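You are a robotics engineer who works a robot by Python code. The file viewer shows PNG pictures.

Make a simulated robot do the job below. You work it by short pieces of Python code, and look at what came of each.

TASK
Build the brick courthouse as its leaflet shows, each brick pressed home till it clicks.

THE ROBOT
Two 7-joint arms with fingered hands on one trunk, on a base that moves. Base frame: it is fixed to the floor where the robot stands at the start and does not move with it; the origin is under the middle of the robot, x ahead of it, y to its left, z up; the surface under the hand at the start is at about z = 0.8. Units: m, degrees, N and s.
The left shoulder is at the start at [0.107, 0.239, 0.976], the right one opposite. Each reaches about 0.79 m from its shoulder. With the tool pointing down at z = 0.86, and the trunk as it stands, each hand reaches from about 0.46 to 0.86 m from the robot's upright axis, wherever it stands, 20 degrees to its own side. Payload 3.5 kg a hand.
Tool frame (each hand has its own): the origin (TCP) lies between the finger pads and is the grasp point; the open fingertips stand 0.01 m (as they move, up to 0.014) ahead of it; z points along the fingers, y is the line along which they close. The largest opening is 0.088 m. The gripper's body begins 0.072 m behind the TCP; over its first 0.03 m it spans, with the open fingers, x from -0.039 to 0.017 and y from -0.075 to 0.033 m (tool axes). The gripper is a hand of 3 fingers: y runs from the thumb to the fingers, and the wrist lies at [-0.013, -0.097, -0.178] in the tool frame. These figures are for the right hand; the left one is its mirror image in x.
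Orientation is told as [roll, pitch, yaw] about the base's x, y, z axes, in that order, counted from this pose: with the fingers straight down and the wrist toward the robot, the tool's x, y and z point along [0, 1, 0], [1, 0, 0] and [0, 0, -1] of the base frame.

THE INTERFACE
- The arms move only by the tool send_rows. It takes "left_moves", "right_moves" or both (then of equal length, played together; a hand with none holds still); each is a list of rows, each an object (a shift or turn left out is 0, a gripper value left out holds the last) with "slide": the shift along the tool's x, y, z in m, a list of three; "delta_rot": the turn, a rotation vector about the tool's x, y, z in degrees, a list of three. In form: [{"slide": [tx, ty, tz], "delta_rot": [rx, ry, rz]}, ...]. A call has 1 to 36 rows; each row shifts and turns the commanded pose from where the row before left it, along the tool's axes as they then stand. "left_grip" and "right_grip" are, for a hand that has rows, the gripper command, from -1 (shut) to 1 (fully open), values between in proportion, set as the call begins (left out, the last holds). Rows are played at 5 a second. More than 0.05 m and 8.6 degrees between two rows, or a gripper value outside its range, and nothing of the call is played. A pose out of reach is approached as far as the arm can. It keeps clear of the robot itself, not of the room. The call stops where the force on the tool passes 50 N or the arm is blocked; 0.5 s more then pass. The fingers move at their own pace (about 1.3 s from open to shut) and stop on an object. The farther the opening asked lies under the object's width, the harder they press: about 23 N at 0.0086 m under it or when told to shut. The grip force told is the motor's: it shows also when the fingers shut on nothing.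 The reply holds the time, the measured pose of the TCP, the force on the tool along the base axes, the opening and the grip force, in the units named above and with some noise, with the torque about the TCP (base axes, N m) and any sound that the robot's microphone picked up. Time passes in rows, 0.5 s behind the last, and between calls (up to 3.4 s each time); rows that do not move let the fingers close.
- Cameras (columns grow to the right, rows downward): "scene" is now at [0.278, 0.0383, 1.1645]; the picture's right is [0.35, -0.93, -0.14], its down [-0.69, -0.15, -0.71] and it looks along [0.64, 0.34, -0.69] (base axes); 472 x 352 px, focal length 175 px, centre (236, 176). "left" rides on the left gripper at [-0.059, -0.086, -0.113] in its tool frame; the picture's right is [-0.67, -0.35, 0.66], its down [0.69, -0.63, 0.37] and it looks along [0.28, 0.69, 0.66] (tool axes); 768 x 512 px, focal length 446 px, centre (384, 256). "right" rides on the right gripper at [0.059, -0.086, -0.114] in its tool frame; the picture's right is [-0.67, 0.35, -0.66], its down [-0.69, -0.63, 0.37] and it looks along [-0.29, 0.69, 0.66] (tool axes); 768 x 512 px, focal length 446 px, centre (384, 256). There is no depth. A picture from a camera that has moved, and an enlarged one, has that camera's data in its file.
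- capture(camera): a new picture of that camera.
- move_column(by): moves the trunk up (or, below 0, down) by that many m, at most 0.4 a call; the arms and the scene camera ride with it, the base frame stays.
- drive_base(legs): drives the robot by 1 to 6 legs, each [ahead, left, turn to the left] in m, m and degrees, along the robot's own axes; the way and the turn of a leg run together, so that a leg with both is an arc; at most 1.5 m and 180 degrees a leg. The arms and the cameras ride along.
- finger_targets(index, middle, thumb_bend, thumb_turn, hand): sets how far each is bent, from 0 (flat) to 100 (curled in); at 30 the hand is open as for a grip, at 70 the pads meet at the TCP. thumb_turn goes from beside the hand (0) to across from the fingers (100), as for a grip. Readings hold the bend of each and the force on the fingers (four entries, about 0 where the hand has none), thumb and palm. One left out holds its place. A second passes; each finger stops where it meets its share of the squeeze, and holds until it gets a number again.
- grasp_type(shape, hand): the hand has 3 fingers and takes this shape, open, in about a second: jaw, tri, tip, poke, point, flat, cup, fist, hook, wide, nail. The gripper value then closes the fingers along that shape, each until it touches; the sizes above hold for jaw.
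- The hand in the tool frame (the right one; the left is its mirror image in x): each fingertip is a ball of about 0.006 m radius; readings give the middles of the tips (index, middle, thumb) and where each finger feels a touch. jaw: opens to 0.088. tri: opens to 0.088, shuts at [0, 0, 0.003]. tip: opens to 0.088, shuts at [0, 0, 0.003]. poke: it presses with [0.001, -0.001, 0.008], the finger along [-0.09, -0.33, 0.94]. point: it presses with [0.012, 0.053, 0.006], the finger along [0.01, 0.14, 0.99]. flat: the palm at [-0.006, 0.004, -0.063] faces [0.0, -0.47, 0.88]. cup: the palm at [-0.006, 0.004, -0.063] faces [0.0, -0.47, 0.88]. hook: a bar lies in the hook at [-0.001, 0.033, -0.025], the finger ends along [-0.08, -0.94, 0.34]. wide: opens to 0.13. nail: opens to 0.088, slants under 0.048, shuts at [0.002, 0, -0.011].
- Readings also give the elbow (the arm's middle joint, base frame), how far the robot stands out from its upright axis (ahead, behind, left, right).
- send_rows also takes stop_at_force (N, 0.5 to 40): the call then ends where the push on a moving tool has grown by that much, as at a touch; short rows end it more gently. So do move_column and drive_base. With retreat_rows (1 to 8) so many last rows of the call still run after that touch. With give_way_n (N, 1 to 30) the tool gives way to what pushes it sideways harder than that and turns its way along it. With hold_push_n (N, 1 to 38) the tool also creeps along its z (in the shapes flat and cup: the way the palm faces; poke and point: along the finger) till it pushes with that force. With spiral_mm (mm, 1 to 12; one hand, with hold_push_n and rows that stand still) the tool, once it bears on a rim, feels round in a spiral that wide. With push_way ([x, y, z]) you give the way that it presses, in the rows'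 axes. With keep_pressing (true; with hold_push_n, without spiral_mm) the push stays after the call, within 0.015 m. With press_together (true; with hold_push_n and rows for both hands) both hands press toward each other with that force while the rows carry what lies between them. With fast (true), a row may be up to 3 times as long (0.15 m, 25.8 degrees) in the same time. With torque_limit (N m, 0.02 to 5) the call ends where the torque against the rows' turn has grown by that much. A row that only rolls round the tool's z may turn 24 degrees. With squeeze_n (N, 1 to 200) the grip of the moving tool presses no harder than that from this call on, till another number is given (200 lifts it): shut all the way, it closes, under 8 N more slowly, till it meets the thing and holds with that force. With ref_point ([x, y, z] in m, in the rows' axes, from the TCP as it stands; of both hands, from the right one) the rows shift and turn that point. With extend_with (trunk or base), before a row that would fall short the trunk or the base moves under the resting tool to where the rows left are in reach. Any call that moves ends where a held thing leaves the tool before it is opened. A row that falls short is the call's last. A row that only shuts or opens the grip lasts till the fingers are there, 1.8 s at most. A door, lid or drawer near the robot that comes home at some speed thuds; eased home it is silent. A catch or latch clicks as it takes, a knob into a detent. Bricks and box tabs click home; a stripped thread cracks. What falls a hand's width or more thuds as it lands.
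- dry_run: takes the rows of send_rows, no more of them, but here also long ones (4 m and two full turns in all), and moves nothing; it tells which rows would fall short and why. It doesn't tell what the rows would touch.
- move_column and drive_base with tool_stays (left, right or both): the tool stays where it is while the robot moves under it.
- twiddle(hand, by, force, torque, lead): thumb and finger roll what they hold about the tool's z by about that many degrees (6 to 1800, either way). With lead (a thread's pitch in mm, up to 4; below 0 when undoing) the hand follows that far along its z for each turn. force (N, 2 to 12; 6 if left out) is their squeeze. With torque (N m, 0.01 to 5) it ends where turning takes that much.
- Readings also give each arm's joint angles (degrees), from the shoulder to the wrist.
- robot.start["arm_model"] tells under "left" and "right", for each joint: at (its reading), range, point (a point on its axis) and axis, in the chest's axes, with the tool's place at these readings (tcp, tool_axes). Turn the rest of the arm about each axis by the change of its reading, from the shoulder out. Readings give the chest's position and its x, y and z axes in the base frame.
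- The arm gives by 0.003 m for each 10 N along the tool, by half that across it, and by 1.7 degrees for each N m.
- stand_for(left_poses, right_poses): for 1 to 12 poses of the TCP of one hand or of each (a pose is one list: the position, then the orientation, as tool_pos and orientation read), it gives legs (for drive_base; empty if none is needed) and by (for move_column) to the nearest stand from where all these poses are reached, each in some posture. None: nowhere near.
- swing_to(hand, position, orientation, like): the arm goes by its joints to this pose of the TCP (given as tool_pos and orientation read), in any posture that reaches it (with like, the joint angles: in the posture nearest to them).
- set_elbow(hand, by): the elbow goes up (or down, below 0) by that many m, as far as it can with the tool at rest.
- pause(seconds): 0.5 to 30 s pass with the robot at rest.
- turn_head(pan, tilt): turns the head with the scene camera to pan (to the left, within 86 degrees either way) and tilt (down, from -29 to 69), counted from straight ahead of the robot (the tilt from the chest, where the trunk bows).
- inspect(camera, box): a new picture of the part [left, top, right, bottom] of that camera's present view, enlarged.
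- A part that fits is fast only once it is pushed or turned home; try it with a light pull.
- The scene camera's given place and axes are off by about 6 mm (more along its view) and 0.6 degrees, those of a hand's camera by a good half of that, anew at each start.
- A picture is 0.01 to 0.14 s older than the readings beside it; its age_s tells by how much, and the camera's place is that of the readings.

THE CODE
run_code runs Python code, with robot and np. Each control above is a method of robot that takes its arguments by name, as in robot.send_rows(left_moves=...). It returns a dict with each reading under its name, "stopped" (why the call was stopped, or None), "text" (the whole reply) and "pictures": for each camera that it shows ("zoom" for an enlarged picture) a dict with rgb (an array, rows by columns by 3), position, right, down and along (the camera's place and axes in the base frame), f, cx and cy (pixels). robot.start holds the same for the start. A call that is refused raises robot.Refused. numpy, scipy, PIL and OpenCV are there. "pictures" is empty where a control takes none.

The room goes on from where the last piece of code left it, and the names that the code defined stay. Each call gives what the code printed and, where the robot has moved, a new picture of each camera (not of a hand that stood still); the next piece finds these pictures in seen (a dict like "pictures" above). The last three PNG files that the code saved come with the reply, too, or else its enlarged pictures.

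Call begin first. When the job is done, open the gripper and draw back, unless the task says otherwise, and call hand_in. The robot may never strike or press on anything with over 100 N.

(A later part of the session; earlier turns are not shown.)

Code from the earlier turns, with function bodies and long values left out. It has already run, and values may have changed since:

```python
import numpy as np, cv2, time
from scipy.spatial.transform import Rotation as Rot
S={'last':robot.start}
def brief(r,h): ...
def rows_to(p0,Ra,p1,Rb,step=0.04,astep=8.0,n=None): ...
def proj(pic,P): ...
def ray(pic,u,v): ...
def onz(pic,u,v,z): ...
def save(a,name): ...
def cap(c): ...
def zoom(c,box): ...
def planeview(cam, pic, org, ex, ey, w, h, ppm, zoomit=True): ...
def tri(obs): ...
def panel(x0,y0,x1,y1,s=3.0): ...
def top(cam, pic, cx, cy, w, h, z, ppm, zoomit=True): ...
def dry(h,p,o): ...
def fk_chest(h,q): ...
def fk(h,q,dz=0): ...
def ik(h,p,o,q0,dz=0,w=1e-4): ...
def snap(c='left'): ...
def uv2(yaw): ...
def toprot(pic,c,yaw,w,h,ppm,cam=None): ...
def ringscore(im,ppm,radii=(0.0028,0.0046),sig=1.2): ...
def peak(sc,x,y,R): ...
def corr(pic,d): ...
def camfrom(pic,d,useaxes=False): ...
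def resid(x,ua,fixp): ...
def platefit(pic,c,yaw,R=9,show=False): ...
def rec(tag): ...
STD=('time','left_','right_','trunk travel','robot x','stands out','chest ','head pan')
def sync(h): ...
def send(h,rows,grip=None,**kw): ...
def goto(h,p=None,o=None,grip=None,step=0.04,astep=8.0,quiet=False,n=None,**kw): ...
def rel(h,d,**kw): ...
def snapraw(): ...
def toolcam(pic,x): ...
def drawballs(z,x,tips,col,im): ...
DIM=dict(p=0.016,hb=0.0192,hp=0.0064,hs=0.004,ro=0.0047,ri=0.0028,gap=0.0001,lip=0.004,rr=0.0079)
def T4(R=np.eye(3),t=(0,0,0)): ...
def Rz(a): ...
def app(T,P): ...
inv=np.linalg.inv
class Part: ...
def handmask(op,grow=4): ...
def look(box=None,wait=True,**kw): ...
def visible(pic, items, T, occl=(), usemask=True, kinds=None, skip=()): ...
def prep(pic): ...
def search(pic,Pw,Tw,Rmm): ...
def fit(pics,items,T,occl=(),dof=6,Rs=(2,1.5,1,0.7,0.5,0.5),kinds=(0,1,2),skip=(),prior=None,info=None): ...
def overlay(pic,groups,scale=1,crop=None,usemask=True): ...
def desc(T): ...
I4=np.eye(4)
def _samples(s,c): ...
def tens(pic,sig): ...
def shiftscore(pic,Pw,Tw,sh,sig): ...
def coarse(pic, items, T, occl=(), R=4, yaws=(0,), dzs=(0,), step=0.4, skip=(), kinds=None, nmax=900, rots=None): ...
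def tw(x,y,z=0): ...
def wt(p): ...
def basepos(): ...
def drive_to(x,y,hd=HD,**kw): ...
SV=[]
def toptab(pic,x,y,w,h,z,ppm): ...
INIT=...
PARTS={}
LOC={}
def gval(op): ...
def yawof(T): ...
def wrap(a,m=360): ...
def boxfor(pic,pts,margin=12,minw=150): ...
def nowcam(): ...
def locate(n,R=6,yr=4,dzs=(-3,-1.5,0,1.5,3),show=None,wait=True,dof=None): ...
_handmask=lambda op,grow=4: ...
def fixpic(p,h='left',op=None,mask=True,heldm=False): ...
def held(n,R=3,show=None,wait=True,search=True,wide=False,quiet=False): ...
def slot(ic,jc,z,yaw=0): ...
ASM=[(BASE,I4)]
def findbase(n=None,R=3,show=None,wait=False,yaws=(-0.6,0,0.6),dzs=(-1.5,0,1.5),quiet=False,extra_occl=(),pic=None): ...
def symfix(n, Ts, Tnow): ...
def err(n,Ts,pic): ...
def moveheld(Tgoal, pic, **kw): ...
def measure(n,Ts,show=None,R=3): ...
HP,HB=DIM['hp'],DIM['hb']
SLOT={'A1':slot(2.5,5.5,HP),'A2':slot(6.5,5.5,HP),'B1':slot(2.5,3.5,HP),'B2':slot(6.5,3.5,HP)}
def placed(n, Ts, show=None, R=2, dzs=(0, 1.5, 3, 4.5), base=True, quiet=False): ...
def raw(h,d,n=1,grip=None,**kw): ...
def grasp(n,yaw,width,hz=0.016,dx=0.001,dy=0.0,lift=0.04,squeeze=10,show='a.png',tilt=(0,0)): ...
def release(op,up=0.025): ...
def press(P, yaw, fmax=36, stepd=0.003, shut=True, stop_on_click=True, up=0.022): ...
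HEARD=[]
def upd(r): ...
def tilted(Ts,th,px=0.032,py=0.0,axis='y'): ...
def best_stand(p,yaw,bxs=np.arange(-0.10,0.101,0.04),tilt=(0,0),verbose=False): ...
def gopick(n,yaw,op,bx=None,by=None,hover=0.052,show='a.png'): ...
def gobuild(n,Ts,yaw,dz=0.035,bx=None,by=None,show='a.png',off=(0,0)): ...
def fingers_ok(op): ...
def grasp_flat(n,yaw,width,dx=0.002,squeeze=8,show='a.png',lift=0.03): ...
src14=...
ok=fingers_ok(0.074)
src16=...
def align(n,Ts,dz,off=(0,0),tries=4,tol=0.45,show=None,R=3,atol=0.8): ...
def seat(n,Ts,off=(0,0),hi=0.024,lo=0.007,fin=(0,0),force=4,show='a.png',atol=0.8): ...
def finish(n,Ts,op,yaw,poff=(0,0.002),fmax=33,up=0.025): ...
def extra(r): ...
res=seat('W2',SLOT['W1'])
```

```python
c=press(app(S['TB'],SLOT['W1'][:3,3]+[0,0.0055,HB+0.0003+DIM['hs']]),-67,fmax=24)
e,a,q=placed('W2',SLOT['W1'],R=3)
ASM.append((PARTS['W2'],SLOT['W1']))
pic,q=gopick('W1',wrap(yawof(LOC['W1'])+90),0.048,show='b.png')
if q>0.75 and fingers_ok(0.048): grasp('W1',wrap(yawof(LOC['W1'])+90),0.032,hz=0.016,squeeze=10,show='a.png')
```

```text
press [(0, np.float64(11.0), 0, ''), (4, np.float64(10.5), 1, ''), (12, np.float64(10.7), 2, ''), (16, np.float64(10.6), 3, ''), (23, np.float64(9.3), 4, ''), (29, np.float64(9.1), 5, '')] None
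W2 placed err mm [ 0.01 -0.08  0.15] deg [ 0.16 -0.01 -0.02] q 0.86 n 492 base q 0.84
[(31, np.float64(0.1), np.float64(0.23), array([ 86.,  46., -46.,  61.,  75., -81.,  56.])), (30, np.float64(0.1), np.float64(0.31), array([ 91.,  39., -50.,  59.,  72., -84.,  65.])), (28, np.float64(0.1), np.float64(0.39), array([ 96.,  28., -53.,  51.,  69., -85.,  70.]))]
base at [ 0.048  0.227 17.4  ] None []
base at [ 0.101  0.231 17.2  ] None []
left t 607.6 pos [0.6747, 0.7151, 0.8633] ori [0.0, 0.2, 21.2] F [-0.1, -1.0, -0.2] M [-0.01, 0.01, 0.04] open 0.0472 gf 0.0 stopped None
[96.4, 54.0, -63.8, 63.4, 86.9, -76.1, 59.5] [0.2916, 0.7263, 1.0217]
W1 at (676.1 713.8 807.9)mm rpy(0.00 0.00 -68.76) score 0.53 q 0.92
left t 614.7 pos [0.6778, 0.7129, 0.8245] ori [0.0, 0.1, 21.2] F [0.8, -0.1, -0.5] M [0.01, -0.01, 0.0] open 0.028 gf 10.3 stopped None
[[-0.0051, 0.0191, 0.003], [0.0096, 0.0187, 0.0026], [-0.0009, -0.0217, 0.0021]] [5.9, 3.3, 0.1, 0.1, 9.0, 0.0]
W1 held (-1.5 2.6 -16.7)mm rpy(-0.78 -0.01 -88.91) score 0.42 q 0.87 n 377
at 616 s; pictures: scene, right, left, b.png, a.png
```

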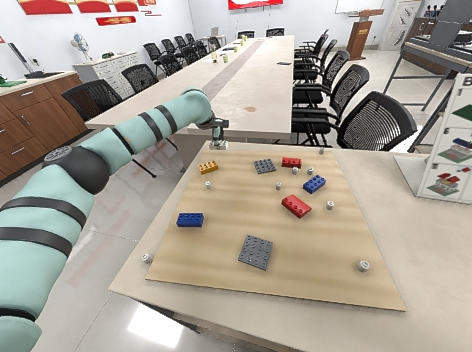

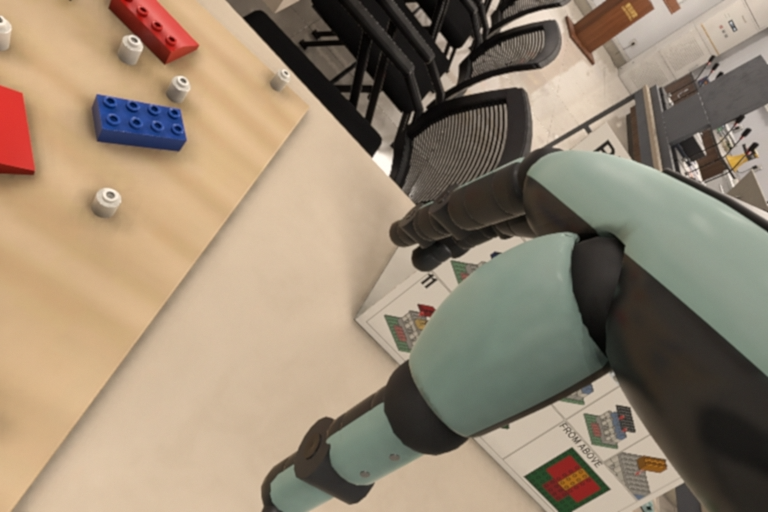

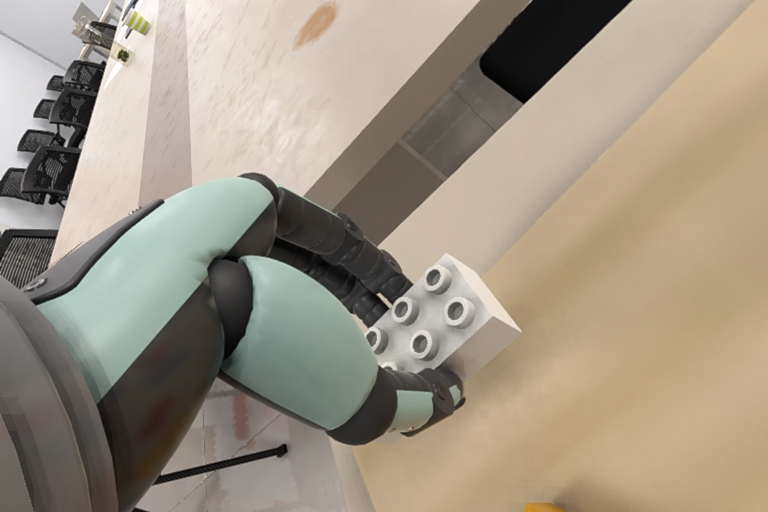

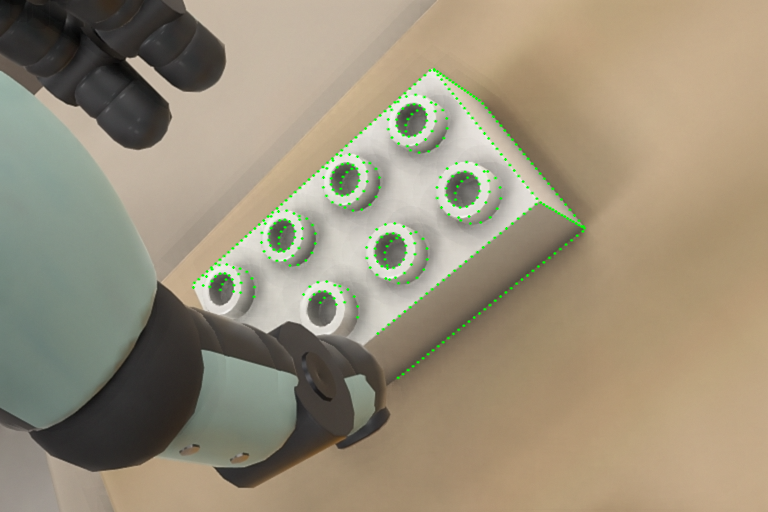

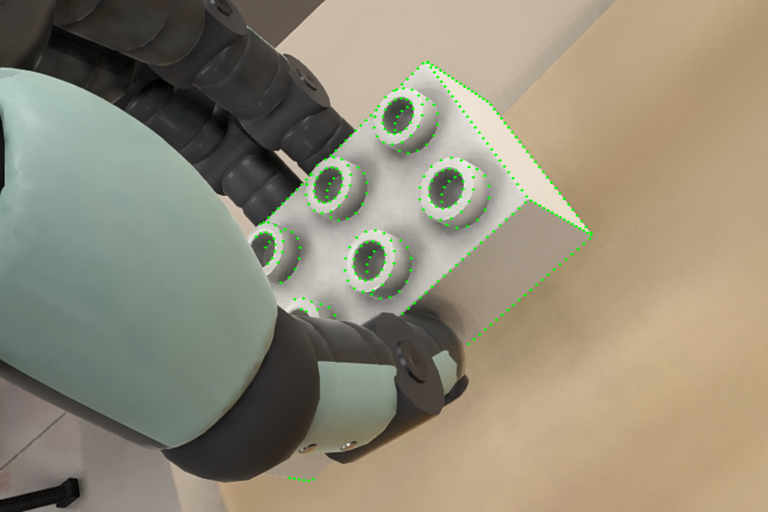

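```python
gobuild('W1',SLOT['W2'],22,dz=0.033,off=(0.002,0),show=None)
if S['bq']>0.6: res=seat('W1',SLOT['W2'],off=(0.002,0),fin=(0.0002,0))
if res is not None and np.abs(res[0][:2]).max()<0.6 and res[0][2]<3.8: c=finish('W1',SLOT['W2'],0.042,23,poff=(0,0))
```

```text
[(38, np.float64(-0.02), np.float64(-0.46), array([ 106.,   37.,  -74.,   89.,   87., -100.,  112.])), (37, np.float64(-0.06), np.float64(-0.62), array([ 94.,  58., -64.,  92.,  84., -90.,  90.])), (37, np.float64(-0.06), np.float64(-0.54), array([ 99.,  46., -67.,  87.,  83., -95.,  98.]))]
base at [ 0.041  0.227 18.2  ] None []
base at [-0.018 -0.455 18.1  ] None []
left t 629.0 pos [0.726, -0.2475, 0.8756] ori [-0.2, -0.2, 22.1] F [-0.3, 0.6, -0.4] M [0.02, -0.01, 0.0] open 0.0258 gf 9.7 stopped None
[111.7, 36.5, -76.7, 87.2, 90.7, -98.4, 111.5] [0.443, -0.0537, 1.0591]
W1 held (-1.8 3.0 -16.7)mm rpy(0.20 0.81 -89.07) score 0.49 q 0.97 n 358
base (681.1 -227.1 800.8)mm rpy(-0.14 -0.13 -66.53) score 0.72 q 0.88 n 1163
(array([ 2.4292, -0.8142, 33.0141]), array([ 0.5454,  0.7177, -0.5739]))
  err mm [ 2.62 -0.82 33.49] deg [ 0.53  0.73 -0.57] q 0.97 0.88 F [0.03, 0.23, -0.36] H (-1.8 3.0 -16.7)mm rpy(0.19 0.81 -89.08)
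  err mm [ 2.16 -0.17 24.12] deg [-0.08  0.69 -0.07] q 0.97 0.89 F [-0.18, 0.33, 0.13] H (-1.9 2.9 -16.6)mm rpy(0.14 0.82 -89.08)
  err mm [ 2.16 -0.21 24.18] deg [-0.05  0.69 -0.08] q 0.97 0.90 F [0.4, 0.15, -0.07] H (-1.9 2.9 -16.6)mm rpy(0.14 0.81 -89.08)
  err mm [2.5  0.51 7.27] deg [-0.22 -0.38 -0.71] q 0.96 0.92 F [-0.08, 0.05, -0.17] H (-1.8 2.6 -16.7)mm rpy(-0.04 0.19 -89.71)
  err mm [2.51 0.47 7.37] deg [-0.22 -0.39 -0.7 ] q 0.97 0.92 F [-0.01, 0.04, 0.19] H (-1.8 2.6 -16.7)mm rpy(-0.03 0.18 -89.71)
  err mm [ 0.4  -0.05  6.77] deg [-0.22 -0.39 -0.71] q 0.97 0.93 F [0.16, 0.41, 0.13] H (-1.8 2.6 -16.7)mm rpy(-0.03 0.18 -89.71)
  err mm [-0.09  0.15  3.31] deg [ 0.06  0.17 -0.08] q 0.97 0.93 F [0.07, 0.27, 0.79] H (-1.7 2.9 -16.5)mm rpy(0.22 0.72 -89.29)
left t 638.9 pos [0.7261, -0.2459, 0.8453] ori [-0.6, 0.4, 22.4] F [-0.1, 0.2, -0.7] M [0.01, -0.03, 0.0] open 0.0412 gf 0.0 stopped None
W1 placed err mm [-0.1   0.16  3.21] deg [ 0.1   0.16 -0.1 ] q 0.96 n 431 base q 0.91
   HEARD 652.2 click
press [(-2, np.float64(8.1), 1, ''), (4, np.float64(7.1), 1, ''), (5, np.float64(5.8), 1, ''), (12, np.float64(5.3), 3, ''), (16, np.float64(3.7), 2, ''), (19, np.float64(1.1), 3, ''), (22, np.float64(2.0), 3, ''), (26, np.float64(0.7), 4, 'click')] None
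W1 placed err mm [-0.06  0.    0.02] deg [ 0.16 -0.01 -0.11] q 0.96 n 421 base q 0.89
at 657 s; pictures: scene, right, left, a.png
```

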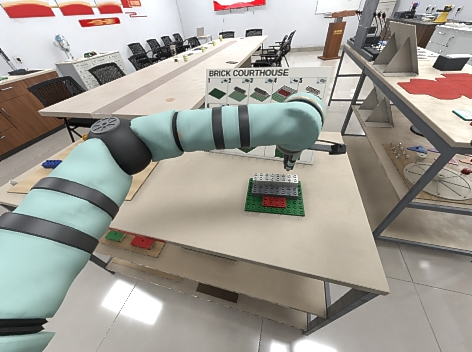

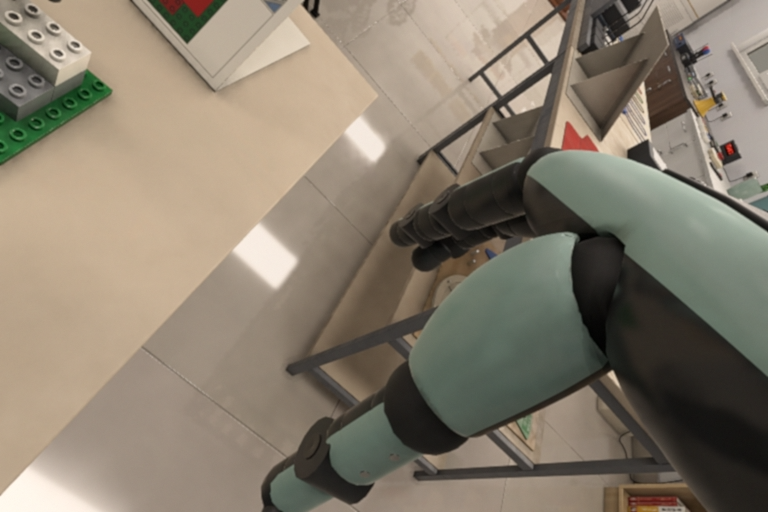

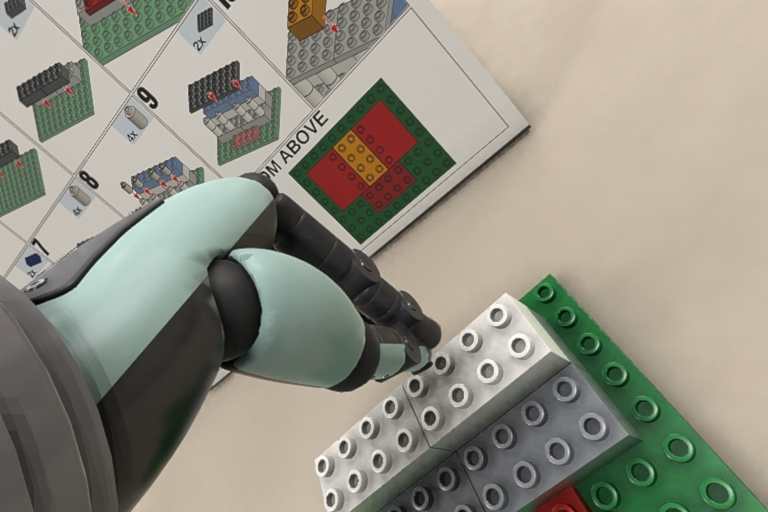

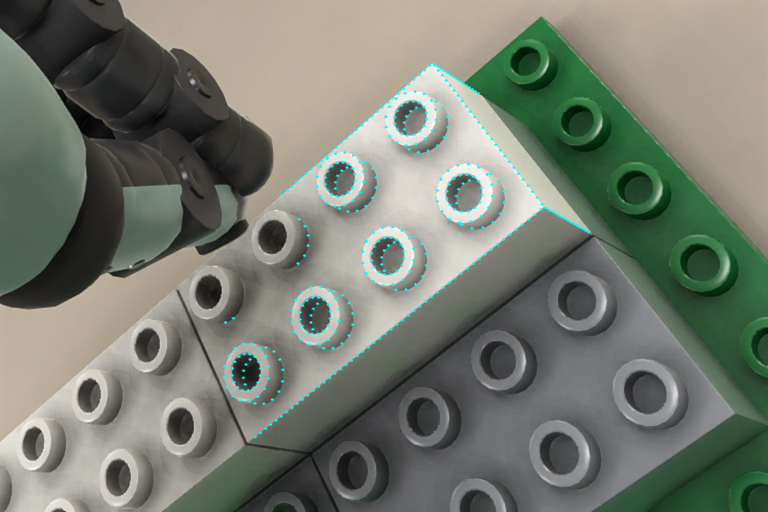

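```python
ASM.append((PARTS['W1'],SLOT['W2']))
pic,q=gopick('Bl2',wrap(yawof(LOC['Bl2'])),0.075,show='b.png')
if q>0.75 and fingers_ok(0.075): grasp('Bl2',wrap(yawof(LOC['Bl2'])),0.064,hz=0.015,dx=0.002,squeeze=9,show='a.png')
```

```text
[(37, np.float64(0.1), np.float64(-0.02), array([ 77.,  54., -41.,  87.,  96., -79.,  24.])), (37, np.float64(0.1), np.float64(0.06), array([ 84.,  46., -48.,  85.,  90., -78.,  33.])), (37, np.float64(0.1), np.float64(-0.1), array([ 68.,  57., -29.,  84., 101., -84.,  14.]))]
base at [ 0.047 -0.025 18.   ] None []
base at [ 0.1   -0.023 17.9  ] None []
left t 671.1 pos [0.676, 0.3642, 0.8567] ori [-0.1, 0.1, -22.9] F [0.2, -0.4, 0.7] M [0.03, 0.0, 0.0] open 0.0772 gf 0.0 stopped None
[85.5, 60.5, -51.6, 89.6, 101.9, -74.5, 26.7] [0.3253, 0.5235, 0.9931]
Bl2 at (671.2 368.7 808.7)mm rpy(0.00 0.00 -22.95) score 0.47 q 0.97
fingers out of line [[-0.0051, 0.0407, 0.005], [0.0086, 0.0436, 0.0027], [0.0003, -0.0443, 0.0026]]
left t 682.8 pos [0.6693, 0.3656, 0.8236] ori [-0.1, 0.1, -22.8] F [-0.2, 0.2, 0.1] M [-0.02, 0.01, 0.02] open 0.0574 gf 9.0 stopped None
[[-0.0056, 0.035, 0.0038], [0.009, 0.0351, 0.0036], [-0.0002, -0.0364, 0.0016]] [5.3, 3.2, 0.0, 0.1, 8.5, 0.0]
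Bl2 held (-1.0 2.0 -14.7)mm rpy(-0.61 -0.05 0.38) score 0.54 q 0.96 n 417
at 685 s; pictures: scene, right, left, b.png, a.png
```

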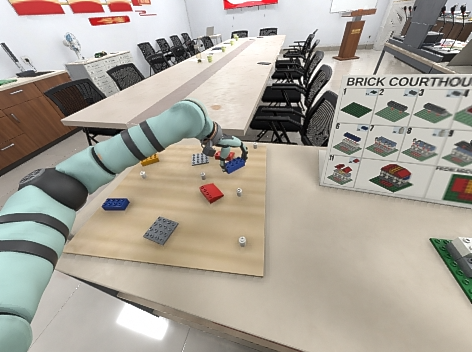

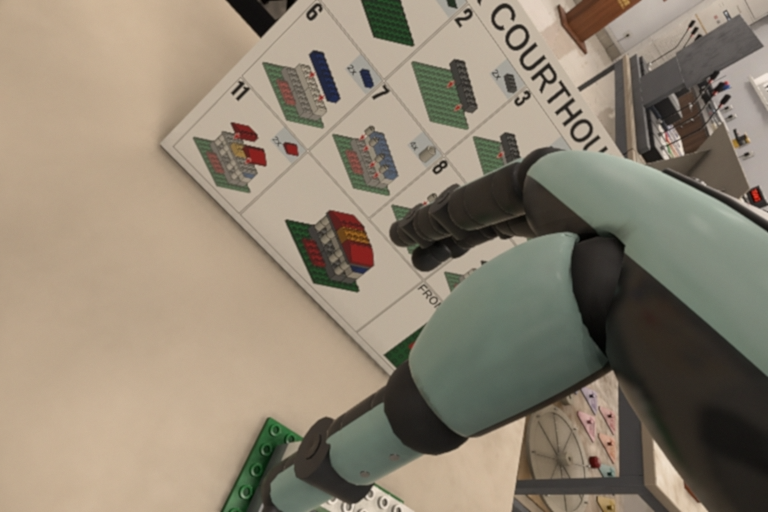

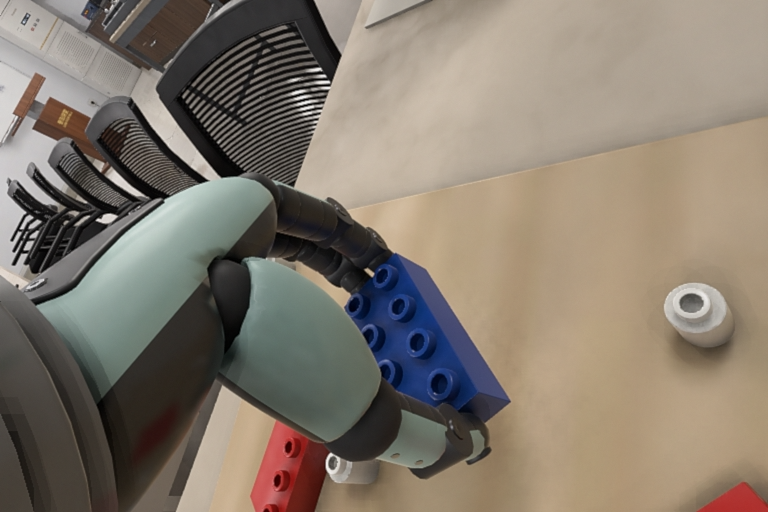

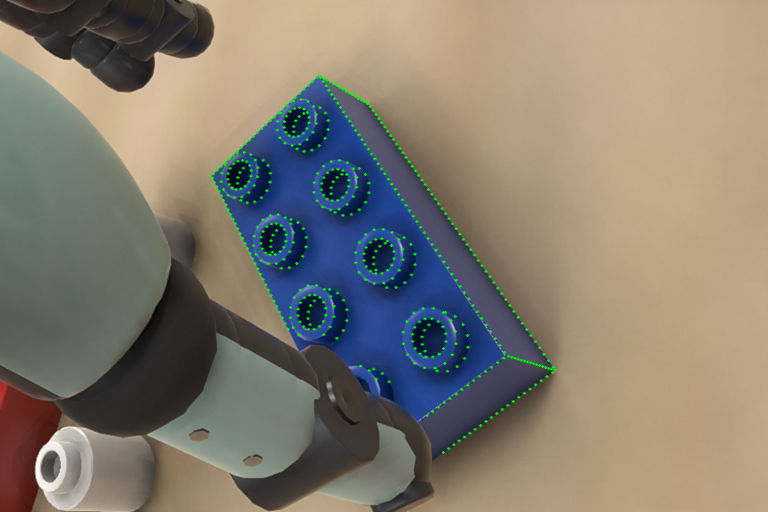

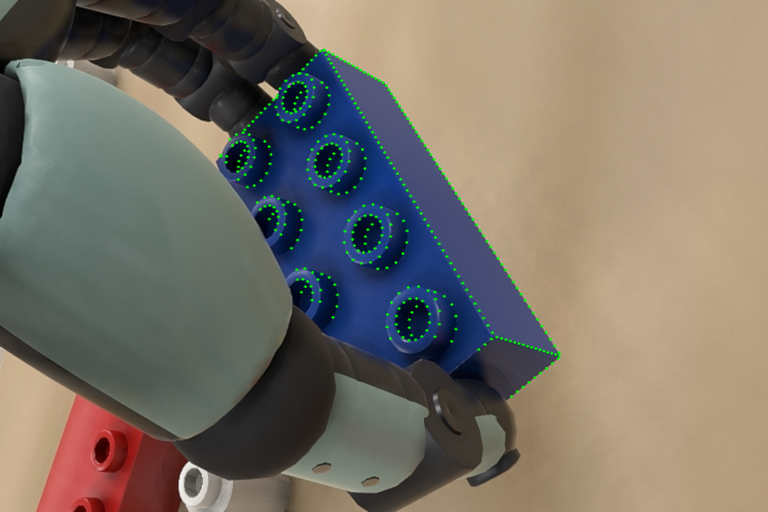

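```python
res=None
gobuild('Bl2',SLOT['Bl1'],-67,dz=0.03,show=None)
if S['bq']>0.6: res=seat('Bl2',SLOT['Bl1'])
if res is not None and np.abs(res[0][:2]).max()<0.6 and res[0][2]<3.8: c=finish('Bl2',SLOT['Bl1'],0.074,-67,poff=(0,0.003))
```

```text
[(37, np.float64(0.02), np.float64(-0.47), array([ 82.,  46., -38.,  88., 124., -98.,  -2.])), (37, np.float64(0.06), np.float64(-0.31), array([ 92.,  28., -48.,  85., 110., -89.,  11.])), (37, np.float64(0.06), np.float64(-0.39), array([ 87.,  41., -45.,  95., 116., -90.,   8.]))]
base at [ 0.041 -0.022 18.   ] None []
base at [ 0.021 -0.469 17.9  ] None []
left t 695.0 pos [0.6946, -0.1857, 0.8921] ori [-0.2, 0.2, -67.1] F [0.7, -0.8, -0.7] M [0.03, 0.0, 0.02] open 0.0577 gf 8.5 stopped None
[89.0, 51.3, -45.9, 88.3, 128.6, -92.0, -3.8] [0.426, 0.0366, 0.9869]
Bl2 held (-0.9 2.1 -14.7)mm rpy(0.06 -0.35 0.50) score 0.51 q 0.95 n 414
base (680.7 -224.8 799.9)mm rpy(-0.07 0.07 -66.79) score 0.68 q 0.84 n 2539
(array([ 0.6423, -1.6049, 32.3461]), array([-0.1224, -0.0605,  0.2665]))
  err mm [ 0.62 -1.64 32.46] deg [-0.1  -0.06  0.28] q 0.95 0.84 F [-0.24, -0.04, 0.06] H (-0.9 2.1 -14.7)mm rpy(0.06 -0.35 0.50)
  err mm [ 0.14 -0.36  6.21] deg [-0.17 -0.04  0.32] q 0.94 0.86 F [0.03, -0.31, -0.16] H (-1.0 2.0 -14.6)mm rpy(0.00 -0.31 0.53)
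  err mm [0.36 0.11 3.13] deg [ 0.62 -0.14 -0.09] q 0.94 0.86 F [0.03, 0.62, 1.05] H (-1.2 2.2 -14.3)mm rpy(0.78 -0.39 0.33)
left t 701.4 pos [0.6952, -0.1855, 0.8618] ori [-0.2, 0.2, -67.0] F [-0.3, -0.2, -0.1] M [-0.03, 0.02, 0.0] open 0.0715 gf 0.1 stopped None
Bl2 placed err mm [0.33 0.09 3.05] deg [ 0.65 -0.08 -0.11] q 0.95 n 535 base q 0.84
   HEARD 715.0 click
press [(1, np.float64(8.9), 1, ''), (6, np.float64(8.5), 1, ''), (10, np.float64(9.5), 2, ''), (14, np.float64(7.2), 3, ''), (19, np.float64(6.9), 4, ''), (25, np.float64(6.5), 5, ''), (30, np.float64(6.5), 6, ''), (34, np.float64(4.3), 7, 'click')] None
Bl2 placed err mm [ 0.42  0.08 -0.41] deg [-0.17 -0.37 -0.15] q 0.91 n 476 base q 0.81
at 720 s; pictures: scene, right, left, a.png
```

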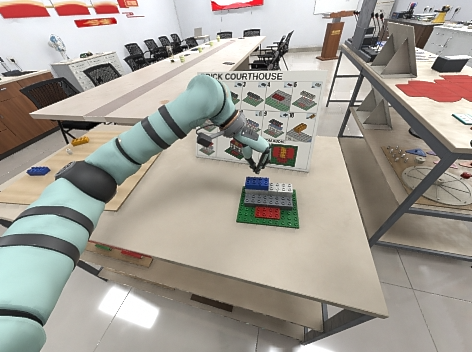

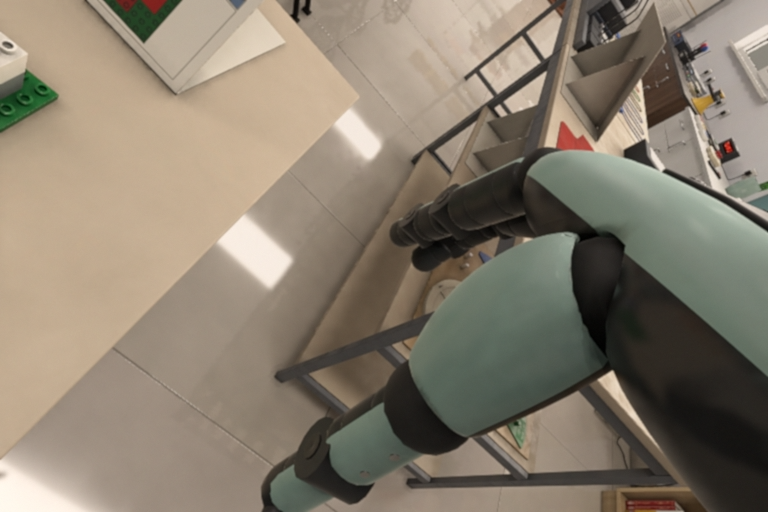

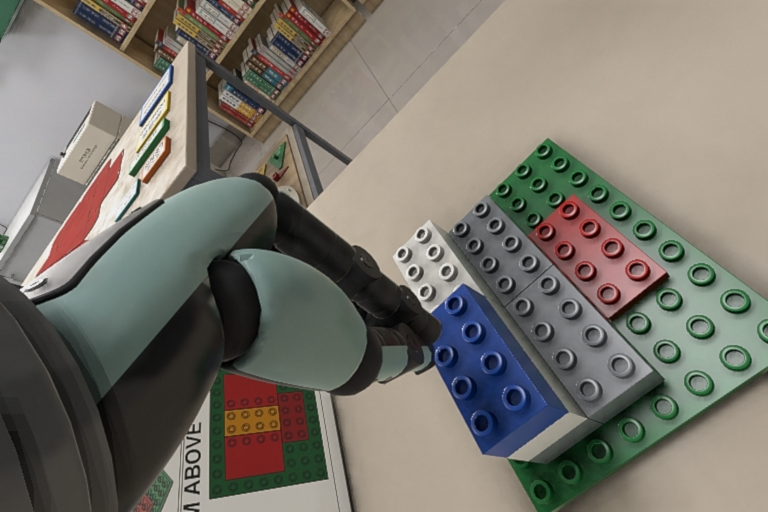

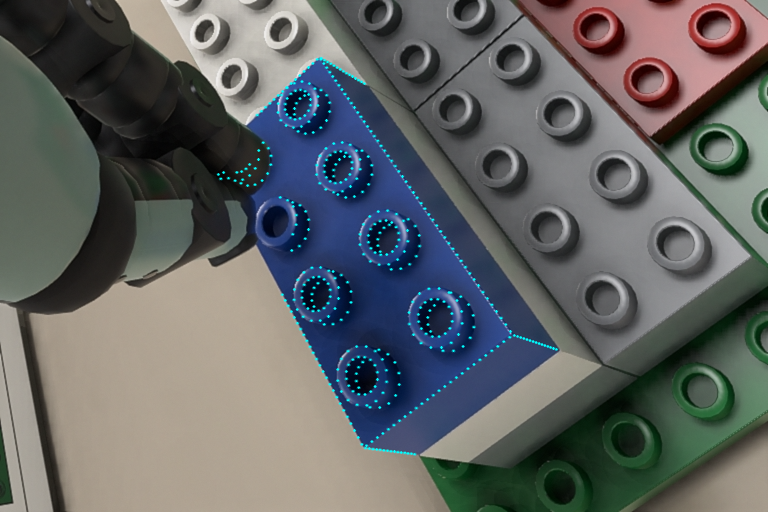

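```python
ASM.append((PARTS['Bl2'],SLOT['Bl1']))
pic,q=gopick('Bl1',wrap(yawof(LOC['Bl1'])+90),0.048,show=None)
if q>0.75 and fingers_ok(0.048): grasp('Bl1',wrap(yawof(LOC['Bl1'])+90),0.032,hz=0.016,squeeze=10,show='a.png')
```

```text
[(37, np.float64(-0.06), np.float64(0.46), array([ 105.,   34.,  -77.,   87.,   86., -103.,  121.])), (37, np.float64(-0.1), np.float64(0.3), array([ 93.,  55., -66.,  93.,  81., -93., 100.])), (37, np.float64(-0.1), np.float64(0.38), array([ 98.,  43., -70.,  87.,  81., -98., 108.]))]
base at [-0.055  0.455 17.9  ] None []
left t 736.0 pos [0.3982, 0.6117, 0.8614] ori [0.0, -0.3, 29.1] F [0.4, 0.6, -0.3] M [-0.01, -0.03, 0.01] open 0.0471 gf 0.0 stopped None
[111.6, 37.3, -79.2, 89.7, 92.2, -103.0, 122.3] [0.1258, 0.8016, 1.0586]
Bl1 at (395.9 613.1 805.9)mm rpy(0.00 0.00 -61.08) score 0.57 q 0.94
left t 743.1 pos [0.3984, 0.6136, 0.8237] ori [0.0, -0.3, 29.1] F [0.2, -0.2, 0.2] M [0.02, 0.01, 0.01] open 0.0278 gf 10.5 stopped None
[[-0.0043, 0.0189, 0.0029], [0.009, 0.0192, 0.0036], [-0.0002, -0.0197, 0.0014]] [5.8, 3.1, 0.1, 0.1, 9.0, 0.0]
Bl1 held (-0.7 1.4 -15.4)mm rpy(-0.30 -0.38 -89.30) score 0.51 q 0.93 n 362
at 745 s; pictures: scene, right, left, a.png
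```

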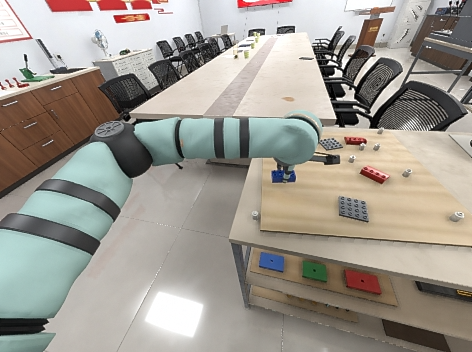

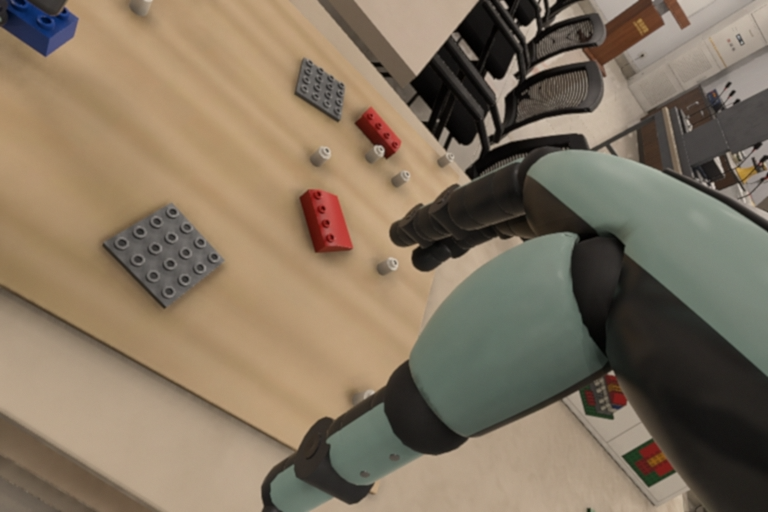

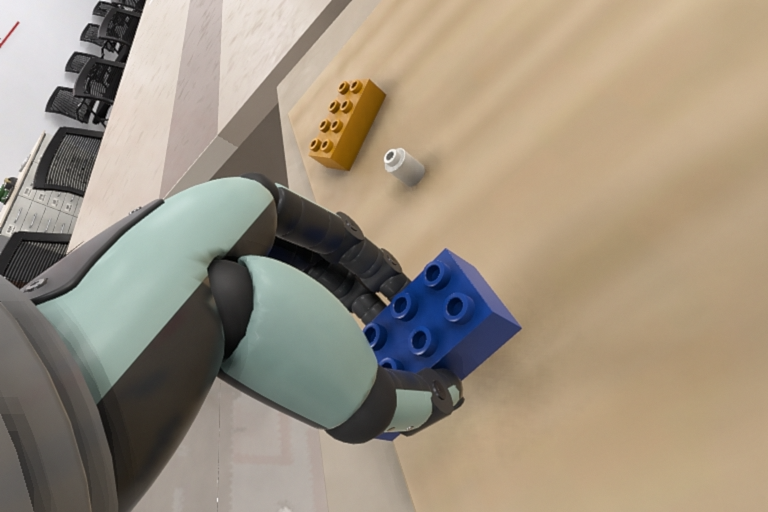

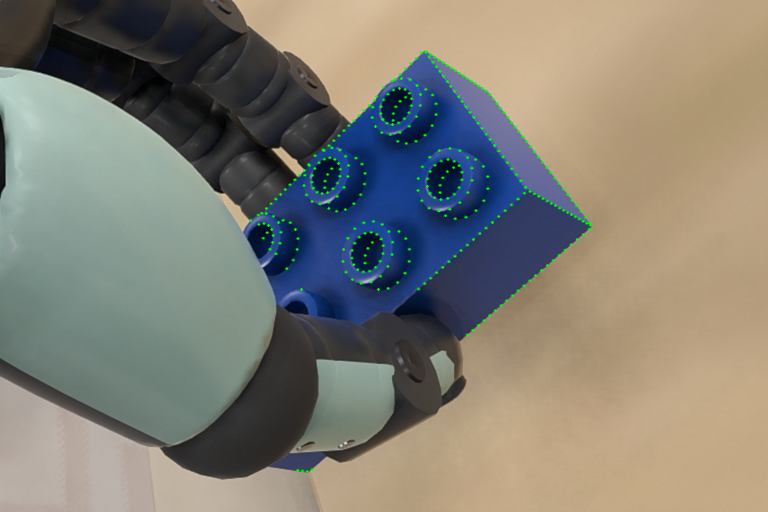

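```python
print(len(ASM), HEARD)
r=upd(robot.pause(seconds=0.5)); brief(r,'left'); print(basepos())
pic,q=held('Bl1',show='a.png')
```

```text
9 [(328.9, 'click'), (399.9, 'click'), (501.4, 'click'), (573.1, 'click'), (652.2, 'click'), (715.0, 'click')]
left t 745.3 pos [0.3977, 0.6136, 0.8625] ori [0.0, -0.3, 29.1] F [0.6, 0.8, -0.8] M [-0.02, 0.01, 0.01] open 0.0278 gf 10.1 stopped None
(np.float64(-0.05531905663931258), np.float64(0.45527739013983165), 17.9)
Bl1 held (-0.8 1.4 -15.4)mm rpy(-0.31 -0.36 -89.28) score 0.55 q 0.93 n 362
at 746 s; pictures: scene, a.png
```

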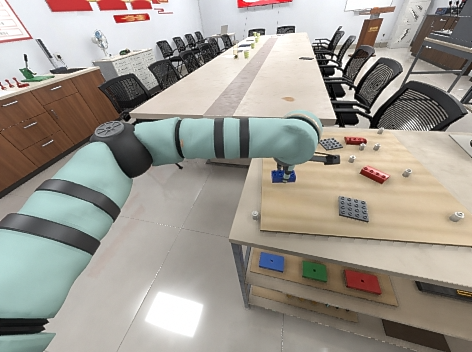

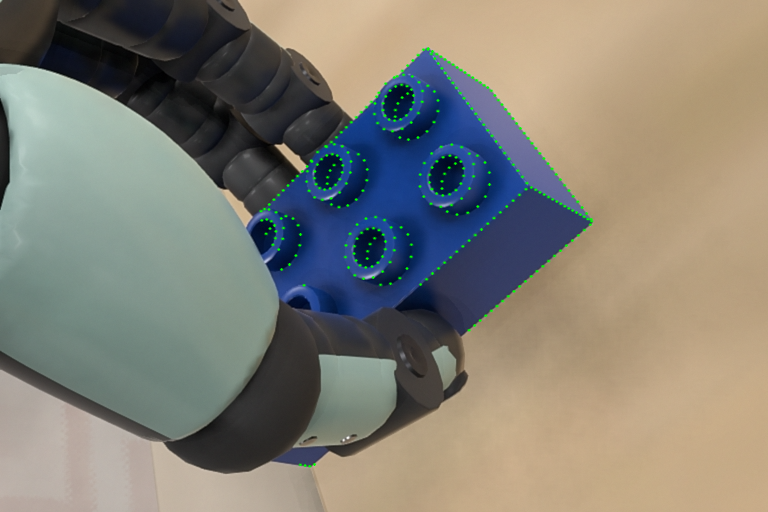

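```python
src14=src14.replace("b[1]+0.15,zc)","min(b[1]+0.15,0.5),zc)")
open('lib13.py','w').write(src14); exec(src14)
res=None
gobuild('Bl1',SLOT['Bl2'],22.5,dz=0.033,off=(0.002,0),show=None,bx=-0.02,by=-0.54)
if S['bq']>0.6: res=seat('Bl1',SLOT['Bl2'],off=(0.002,0),fin=(0.0002,0))
if res is not None and np.abs(res[0][:2]).max()<0.6 and res[0][2]<3.8: c=finish('Bl1',SLOT['Bl2'],0.042,23,poff=(0,0))
```

```text
base at [-0.028 -0.544 18.   ] None []
left t 756.5 pos [0.7248, -0.246, 0.8953] ori [0.0, -0.1, 22.5] F [0.4, 0.2, 0.1] M [-0.01, 0.0, -0.01] open 0.0274 gf 10.6 stopped None
[107.4, 51.6, -72.1, 96.2, 92.1, -98.4, 105.1] [0.4201, -0.071, 1.0601]
Bl1 held (-0.9 0.8 -15.5)mm rpy(-0.24 -0.78 -87.54) score 0.58 q 0.96 n 368
base (682.3 -225.5 800.2)mm rpy(-0.19 -0.18 -66.99) score 0.69 q 0.86 n 1198
(array([ 2.2353, -0.4125, 34.6281]), array([-0.0386, -0.6605,  1.9351]))
  err mm [ 2.22 -0.37 34.63] deg [-0.01 -0.69  1.94] q 0.97 0.86 F [-0.27, 0.0, -0.11] H (-0.9 0.8 -15.5)mm rpy(-0.21 -0.81 -87.54)
  err mm [ 2.45 -0.41 23.86] deg [-0.31 -0.16 -0.44] q 0.97 0.88 F [0.3, -0.05, -0.32] H (-1.0 1.0 -15.4)mm rpy(-0.35 -0.76 -88.00)
  err mm [ 2.38 -0.41 23.89] deg [-0.34 -0.07 -0.8 ] q 0.96 0.88 F [0.17, 0.16, -0.18] H (-1.0 1.1 -15.3)mm rpy(-0.38 -0.67 -88.36)
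  err mm [ 1.85 -0.52  6.62] deg [-0.43  0.75 -1.55] q 0.97 0.90 F [-0.18, -0.02, -0.03] H (-1.2 1.3 -15.1)mm rpy(-0.38 0.13 -89.60)
  err mm [2.02 0.23 7.27] deg [0.2  0.43 0.41] q 0.97 0.90 F [-0.07, 0.43, 0.04] H (-1.2 1.1 -15.1)mm rpy(-0.30 0.20 -89.13)
  err mm [2.02 0.22 7.24] deg [0.19 0.46 0.41] q 0.97 0.90 F [-0.1, 0.1, -0.02] H (-1.2 1.1 -15.1)mm rpy(-0.29 0.22 -89.14)
  err mm [ 0.56 -0.11  7.68] deg [0.18 0.01 0.4 ] q 0.97 0.90 F [0.02, -0.07, -0.45] H (-1.2 1.1 -15.1)mm rpy(-0.31 0.19 -89.15)
  err mm [-0.24  0.23  3.04] deg [0.33 0.17 0.01] q 0.97 0.91 F [-0.22, -0.04, 1.08] H (-1.2 1.3 -14.8)mm rpy(-0.20 0.34 -89.58)
left t 767.5 pos [0.7268, -0.2444, 0.8633] ori [-0.2, -0.2, 22.6] F [-0.4, -0.3, -0.2] M [0.02, -0.01, 0.0] open 0.041 gf 0.0 stopped None
Bl1 placed err mm [-0.27  0.27  2.82] deg [0.31 0.04 0.04] q 0.96 n 453 base q 0.89
   HEARD 779.7 click
press [(1, np.float64(10.0), 0, ''), (4, np.float64(8.4), 1, ''), (10, np.float64(8.1), 2, ''), (13, np.float64(6.8), 2, ''), (17, np.float64(4.3), 3, ''), (23, np.float64(4.0), 6, ''), (25, np.float64(4.4), 6, 'click')] None
Bl1 placed err mm [-0.2  -0.03 -0.25] deg [-0.11  0.11  0.02] q 0.97 n 432 base q 0.85
at 785 s; pictures: scene, right, left, a.png
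```

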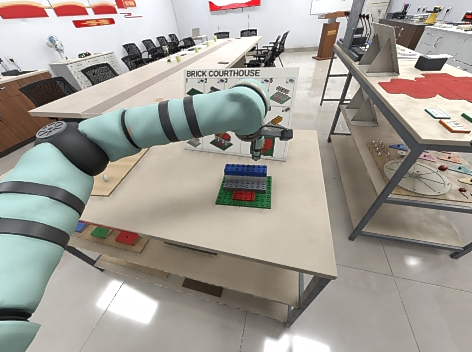

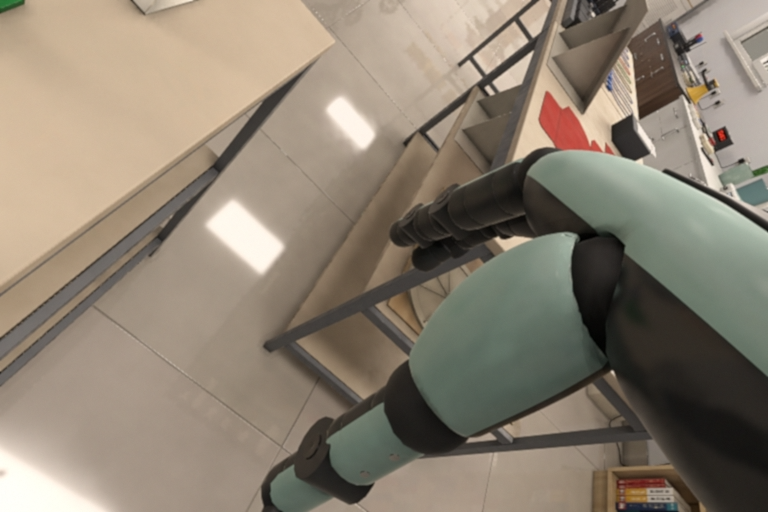

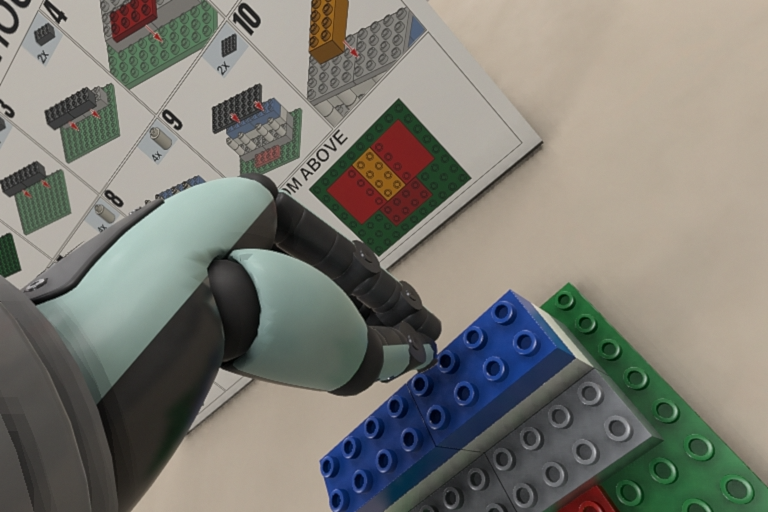

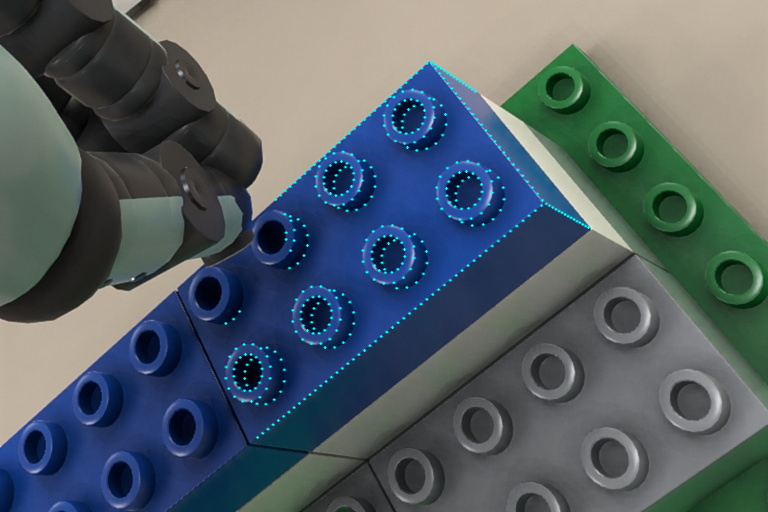

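```python
ASM.append((PARTS['Bl1'],SLOT['Bl2']))
ZB=0.8077
for n in 'abcdefgh':
    n='R'+n; T=LOC[n]; v=SV[INIT[n][3]]; zb=ZB if n!='Re' else 0.8015
    top=T[:3,3]+[0,0,0.02]; P=onz(v,*proj(v,top)[0],zb+0.02); LOC[n]=T4(t=[P[0],P[1],zb])
pic1,q=gopick('Rh',10,0.032,hover=0.048,show='b.png')
T=LOC['Rh']; goto('left',T[:3,3]+[0,0,0.048],[0,0,-50],quiet=True)
pic2,q=locate('Rh',show='c.png')
p=PARTS['Rh']; inf={}
T,q=fit([pic1,pic2],[(p,I4)],LOC['Rh'],dof='t',Rs=(1.5,1,0.8,0.6,0.5,0.4),kinds=None,info=inf); print(desc(T),q)
for k in range(6): print(k,(inf['K']==k).sum(),np.round(np.median(np.abs(inf['r'][inf['K']==k])),2))
LOC['Rh']=T
z=look(boxfor(nowcam(),app(T,p.P),margin=10,minw=128),wait=False); save(overlay(z,[([(p,I4)],T,(),(0,255,0))]),'a.png')
```

```text
[(38, np.float64(-0.1), np.float64(0.06), array([ 98.,  37., -68.,  90.,  79., -93.,  96.])), (37, np.float64(-0.06), np.float64(0.14), array([104.,  26., -72.,  88.,  81., -98., 107.])), (36, np.float64(-0.02), np.float64(0.14), array([ 107.,   28.,  -76.,   97.,   84., -100.,  117.]))]
base at [-0.098  0.061 17.9  ] None []
left t 797.9 pos [0.4884, 0.2258, 0.8557] ori [0.2, 0.3, 9.9] F [-0.3, 0.4, 0.0] M [-0.01, 0.01, -0.03] open 0.0317 gf 0.1 stopped None
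[104.7, 39.4, -71.6, 90.6, 85.0, -92.0, 96.5] [0.2026, 0.4396, 1.0295]
Rh at (486.3 228.7 805.8)mm rpy(0.00 0.00 0.00) score 0.41 q 0.98
Rh at (486.0 226.2 806.7)mm rpy(0.00 0.00 0.00) score 0.42 q 0.92
(485.6 226.3 807.3)mm rpy(0.00 0.00 0.00) 0.6110697388648987
0 137 0.05
1 30 0.11
2 32 0.1
3 51 0.13
4 16 0.14
5 10 0.09
at 801 s; pictures: scene, right, left, b.png, c.png, a.png
```

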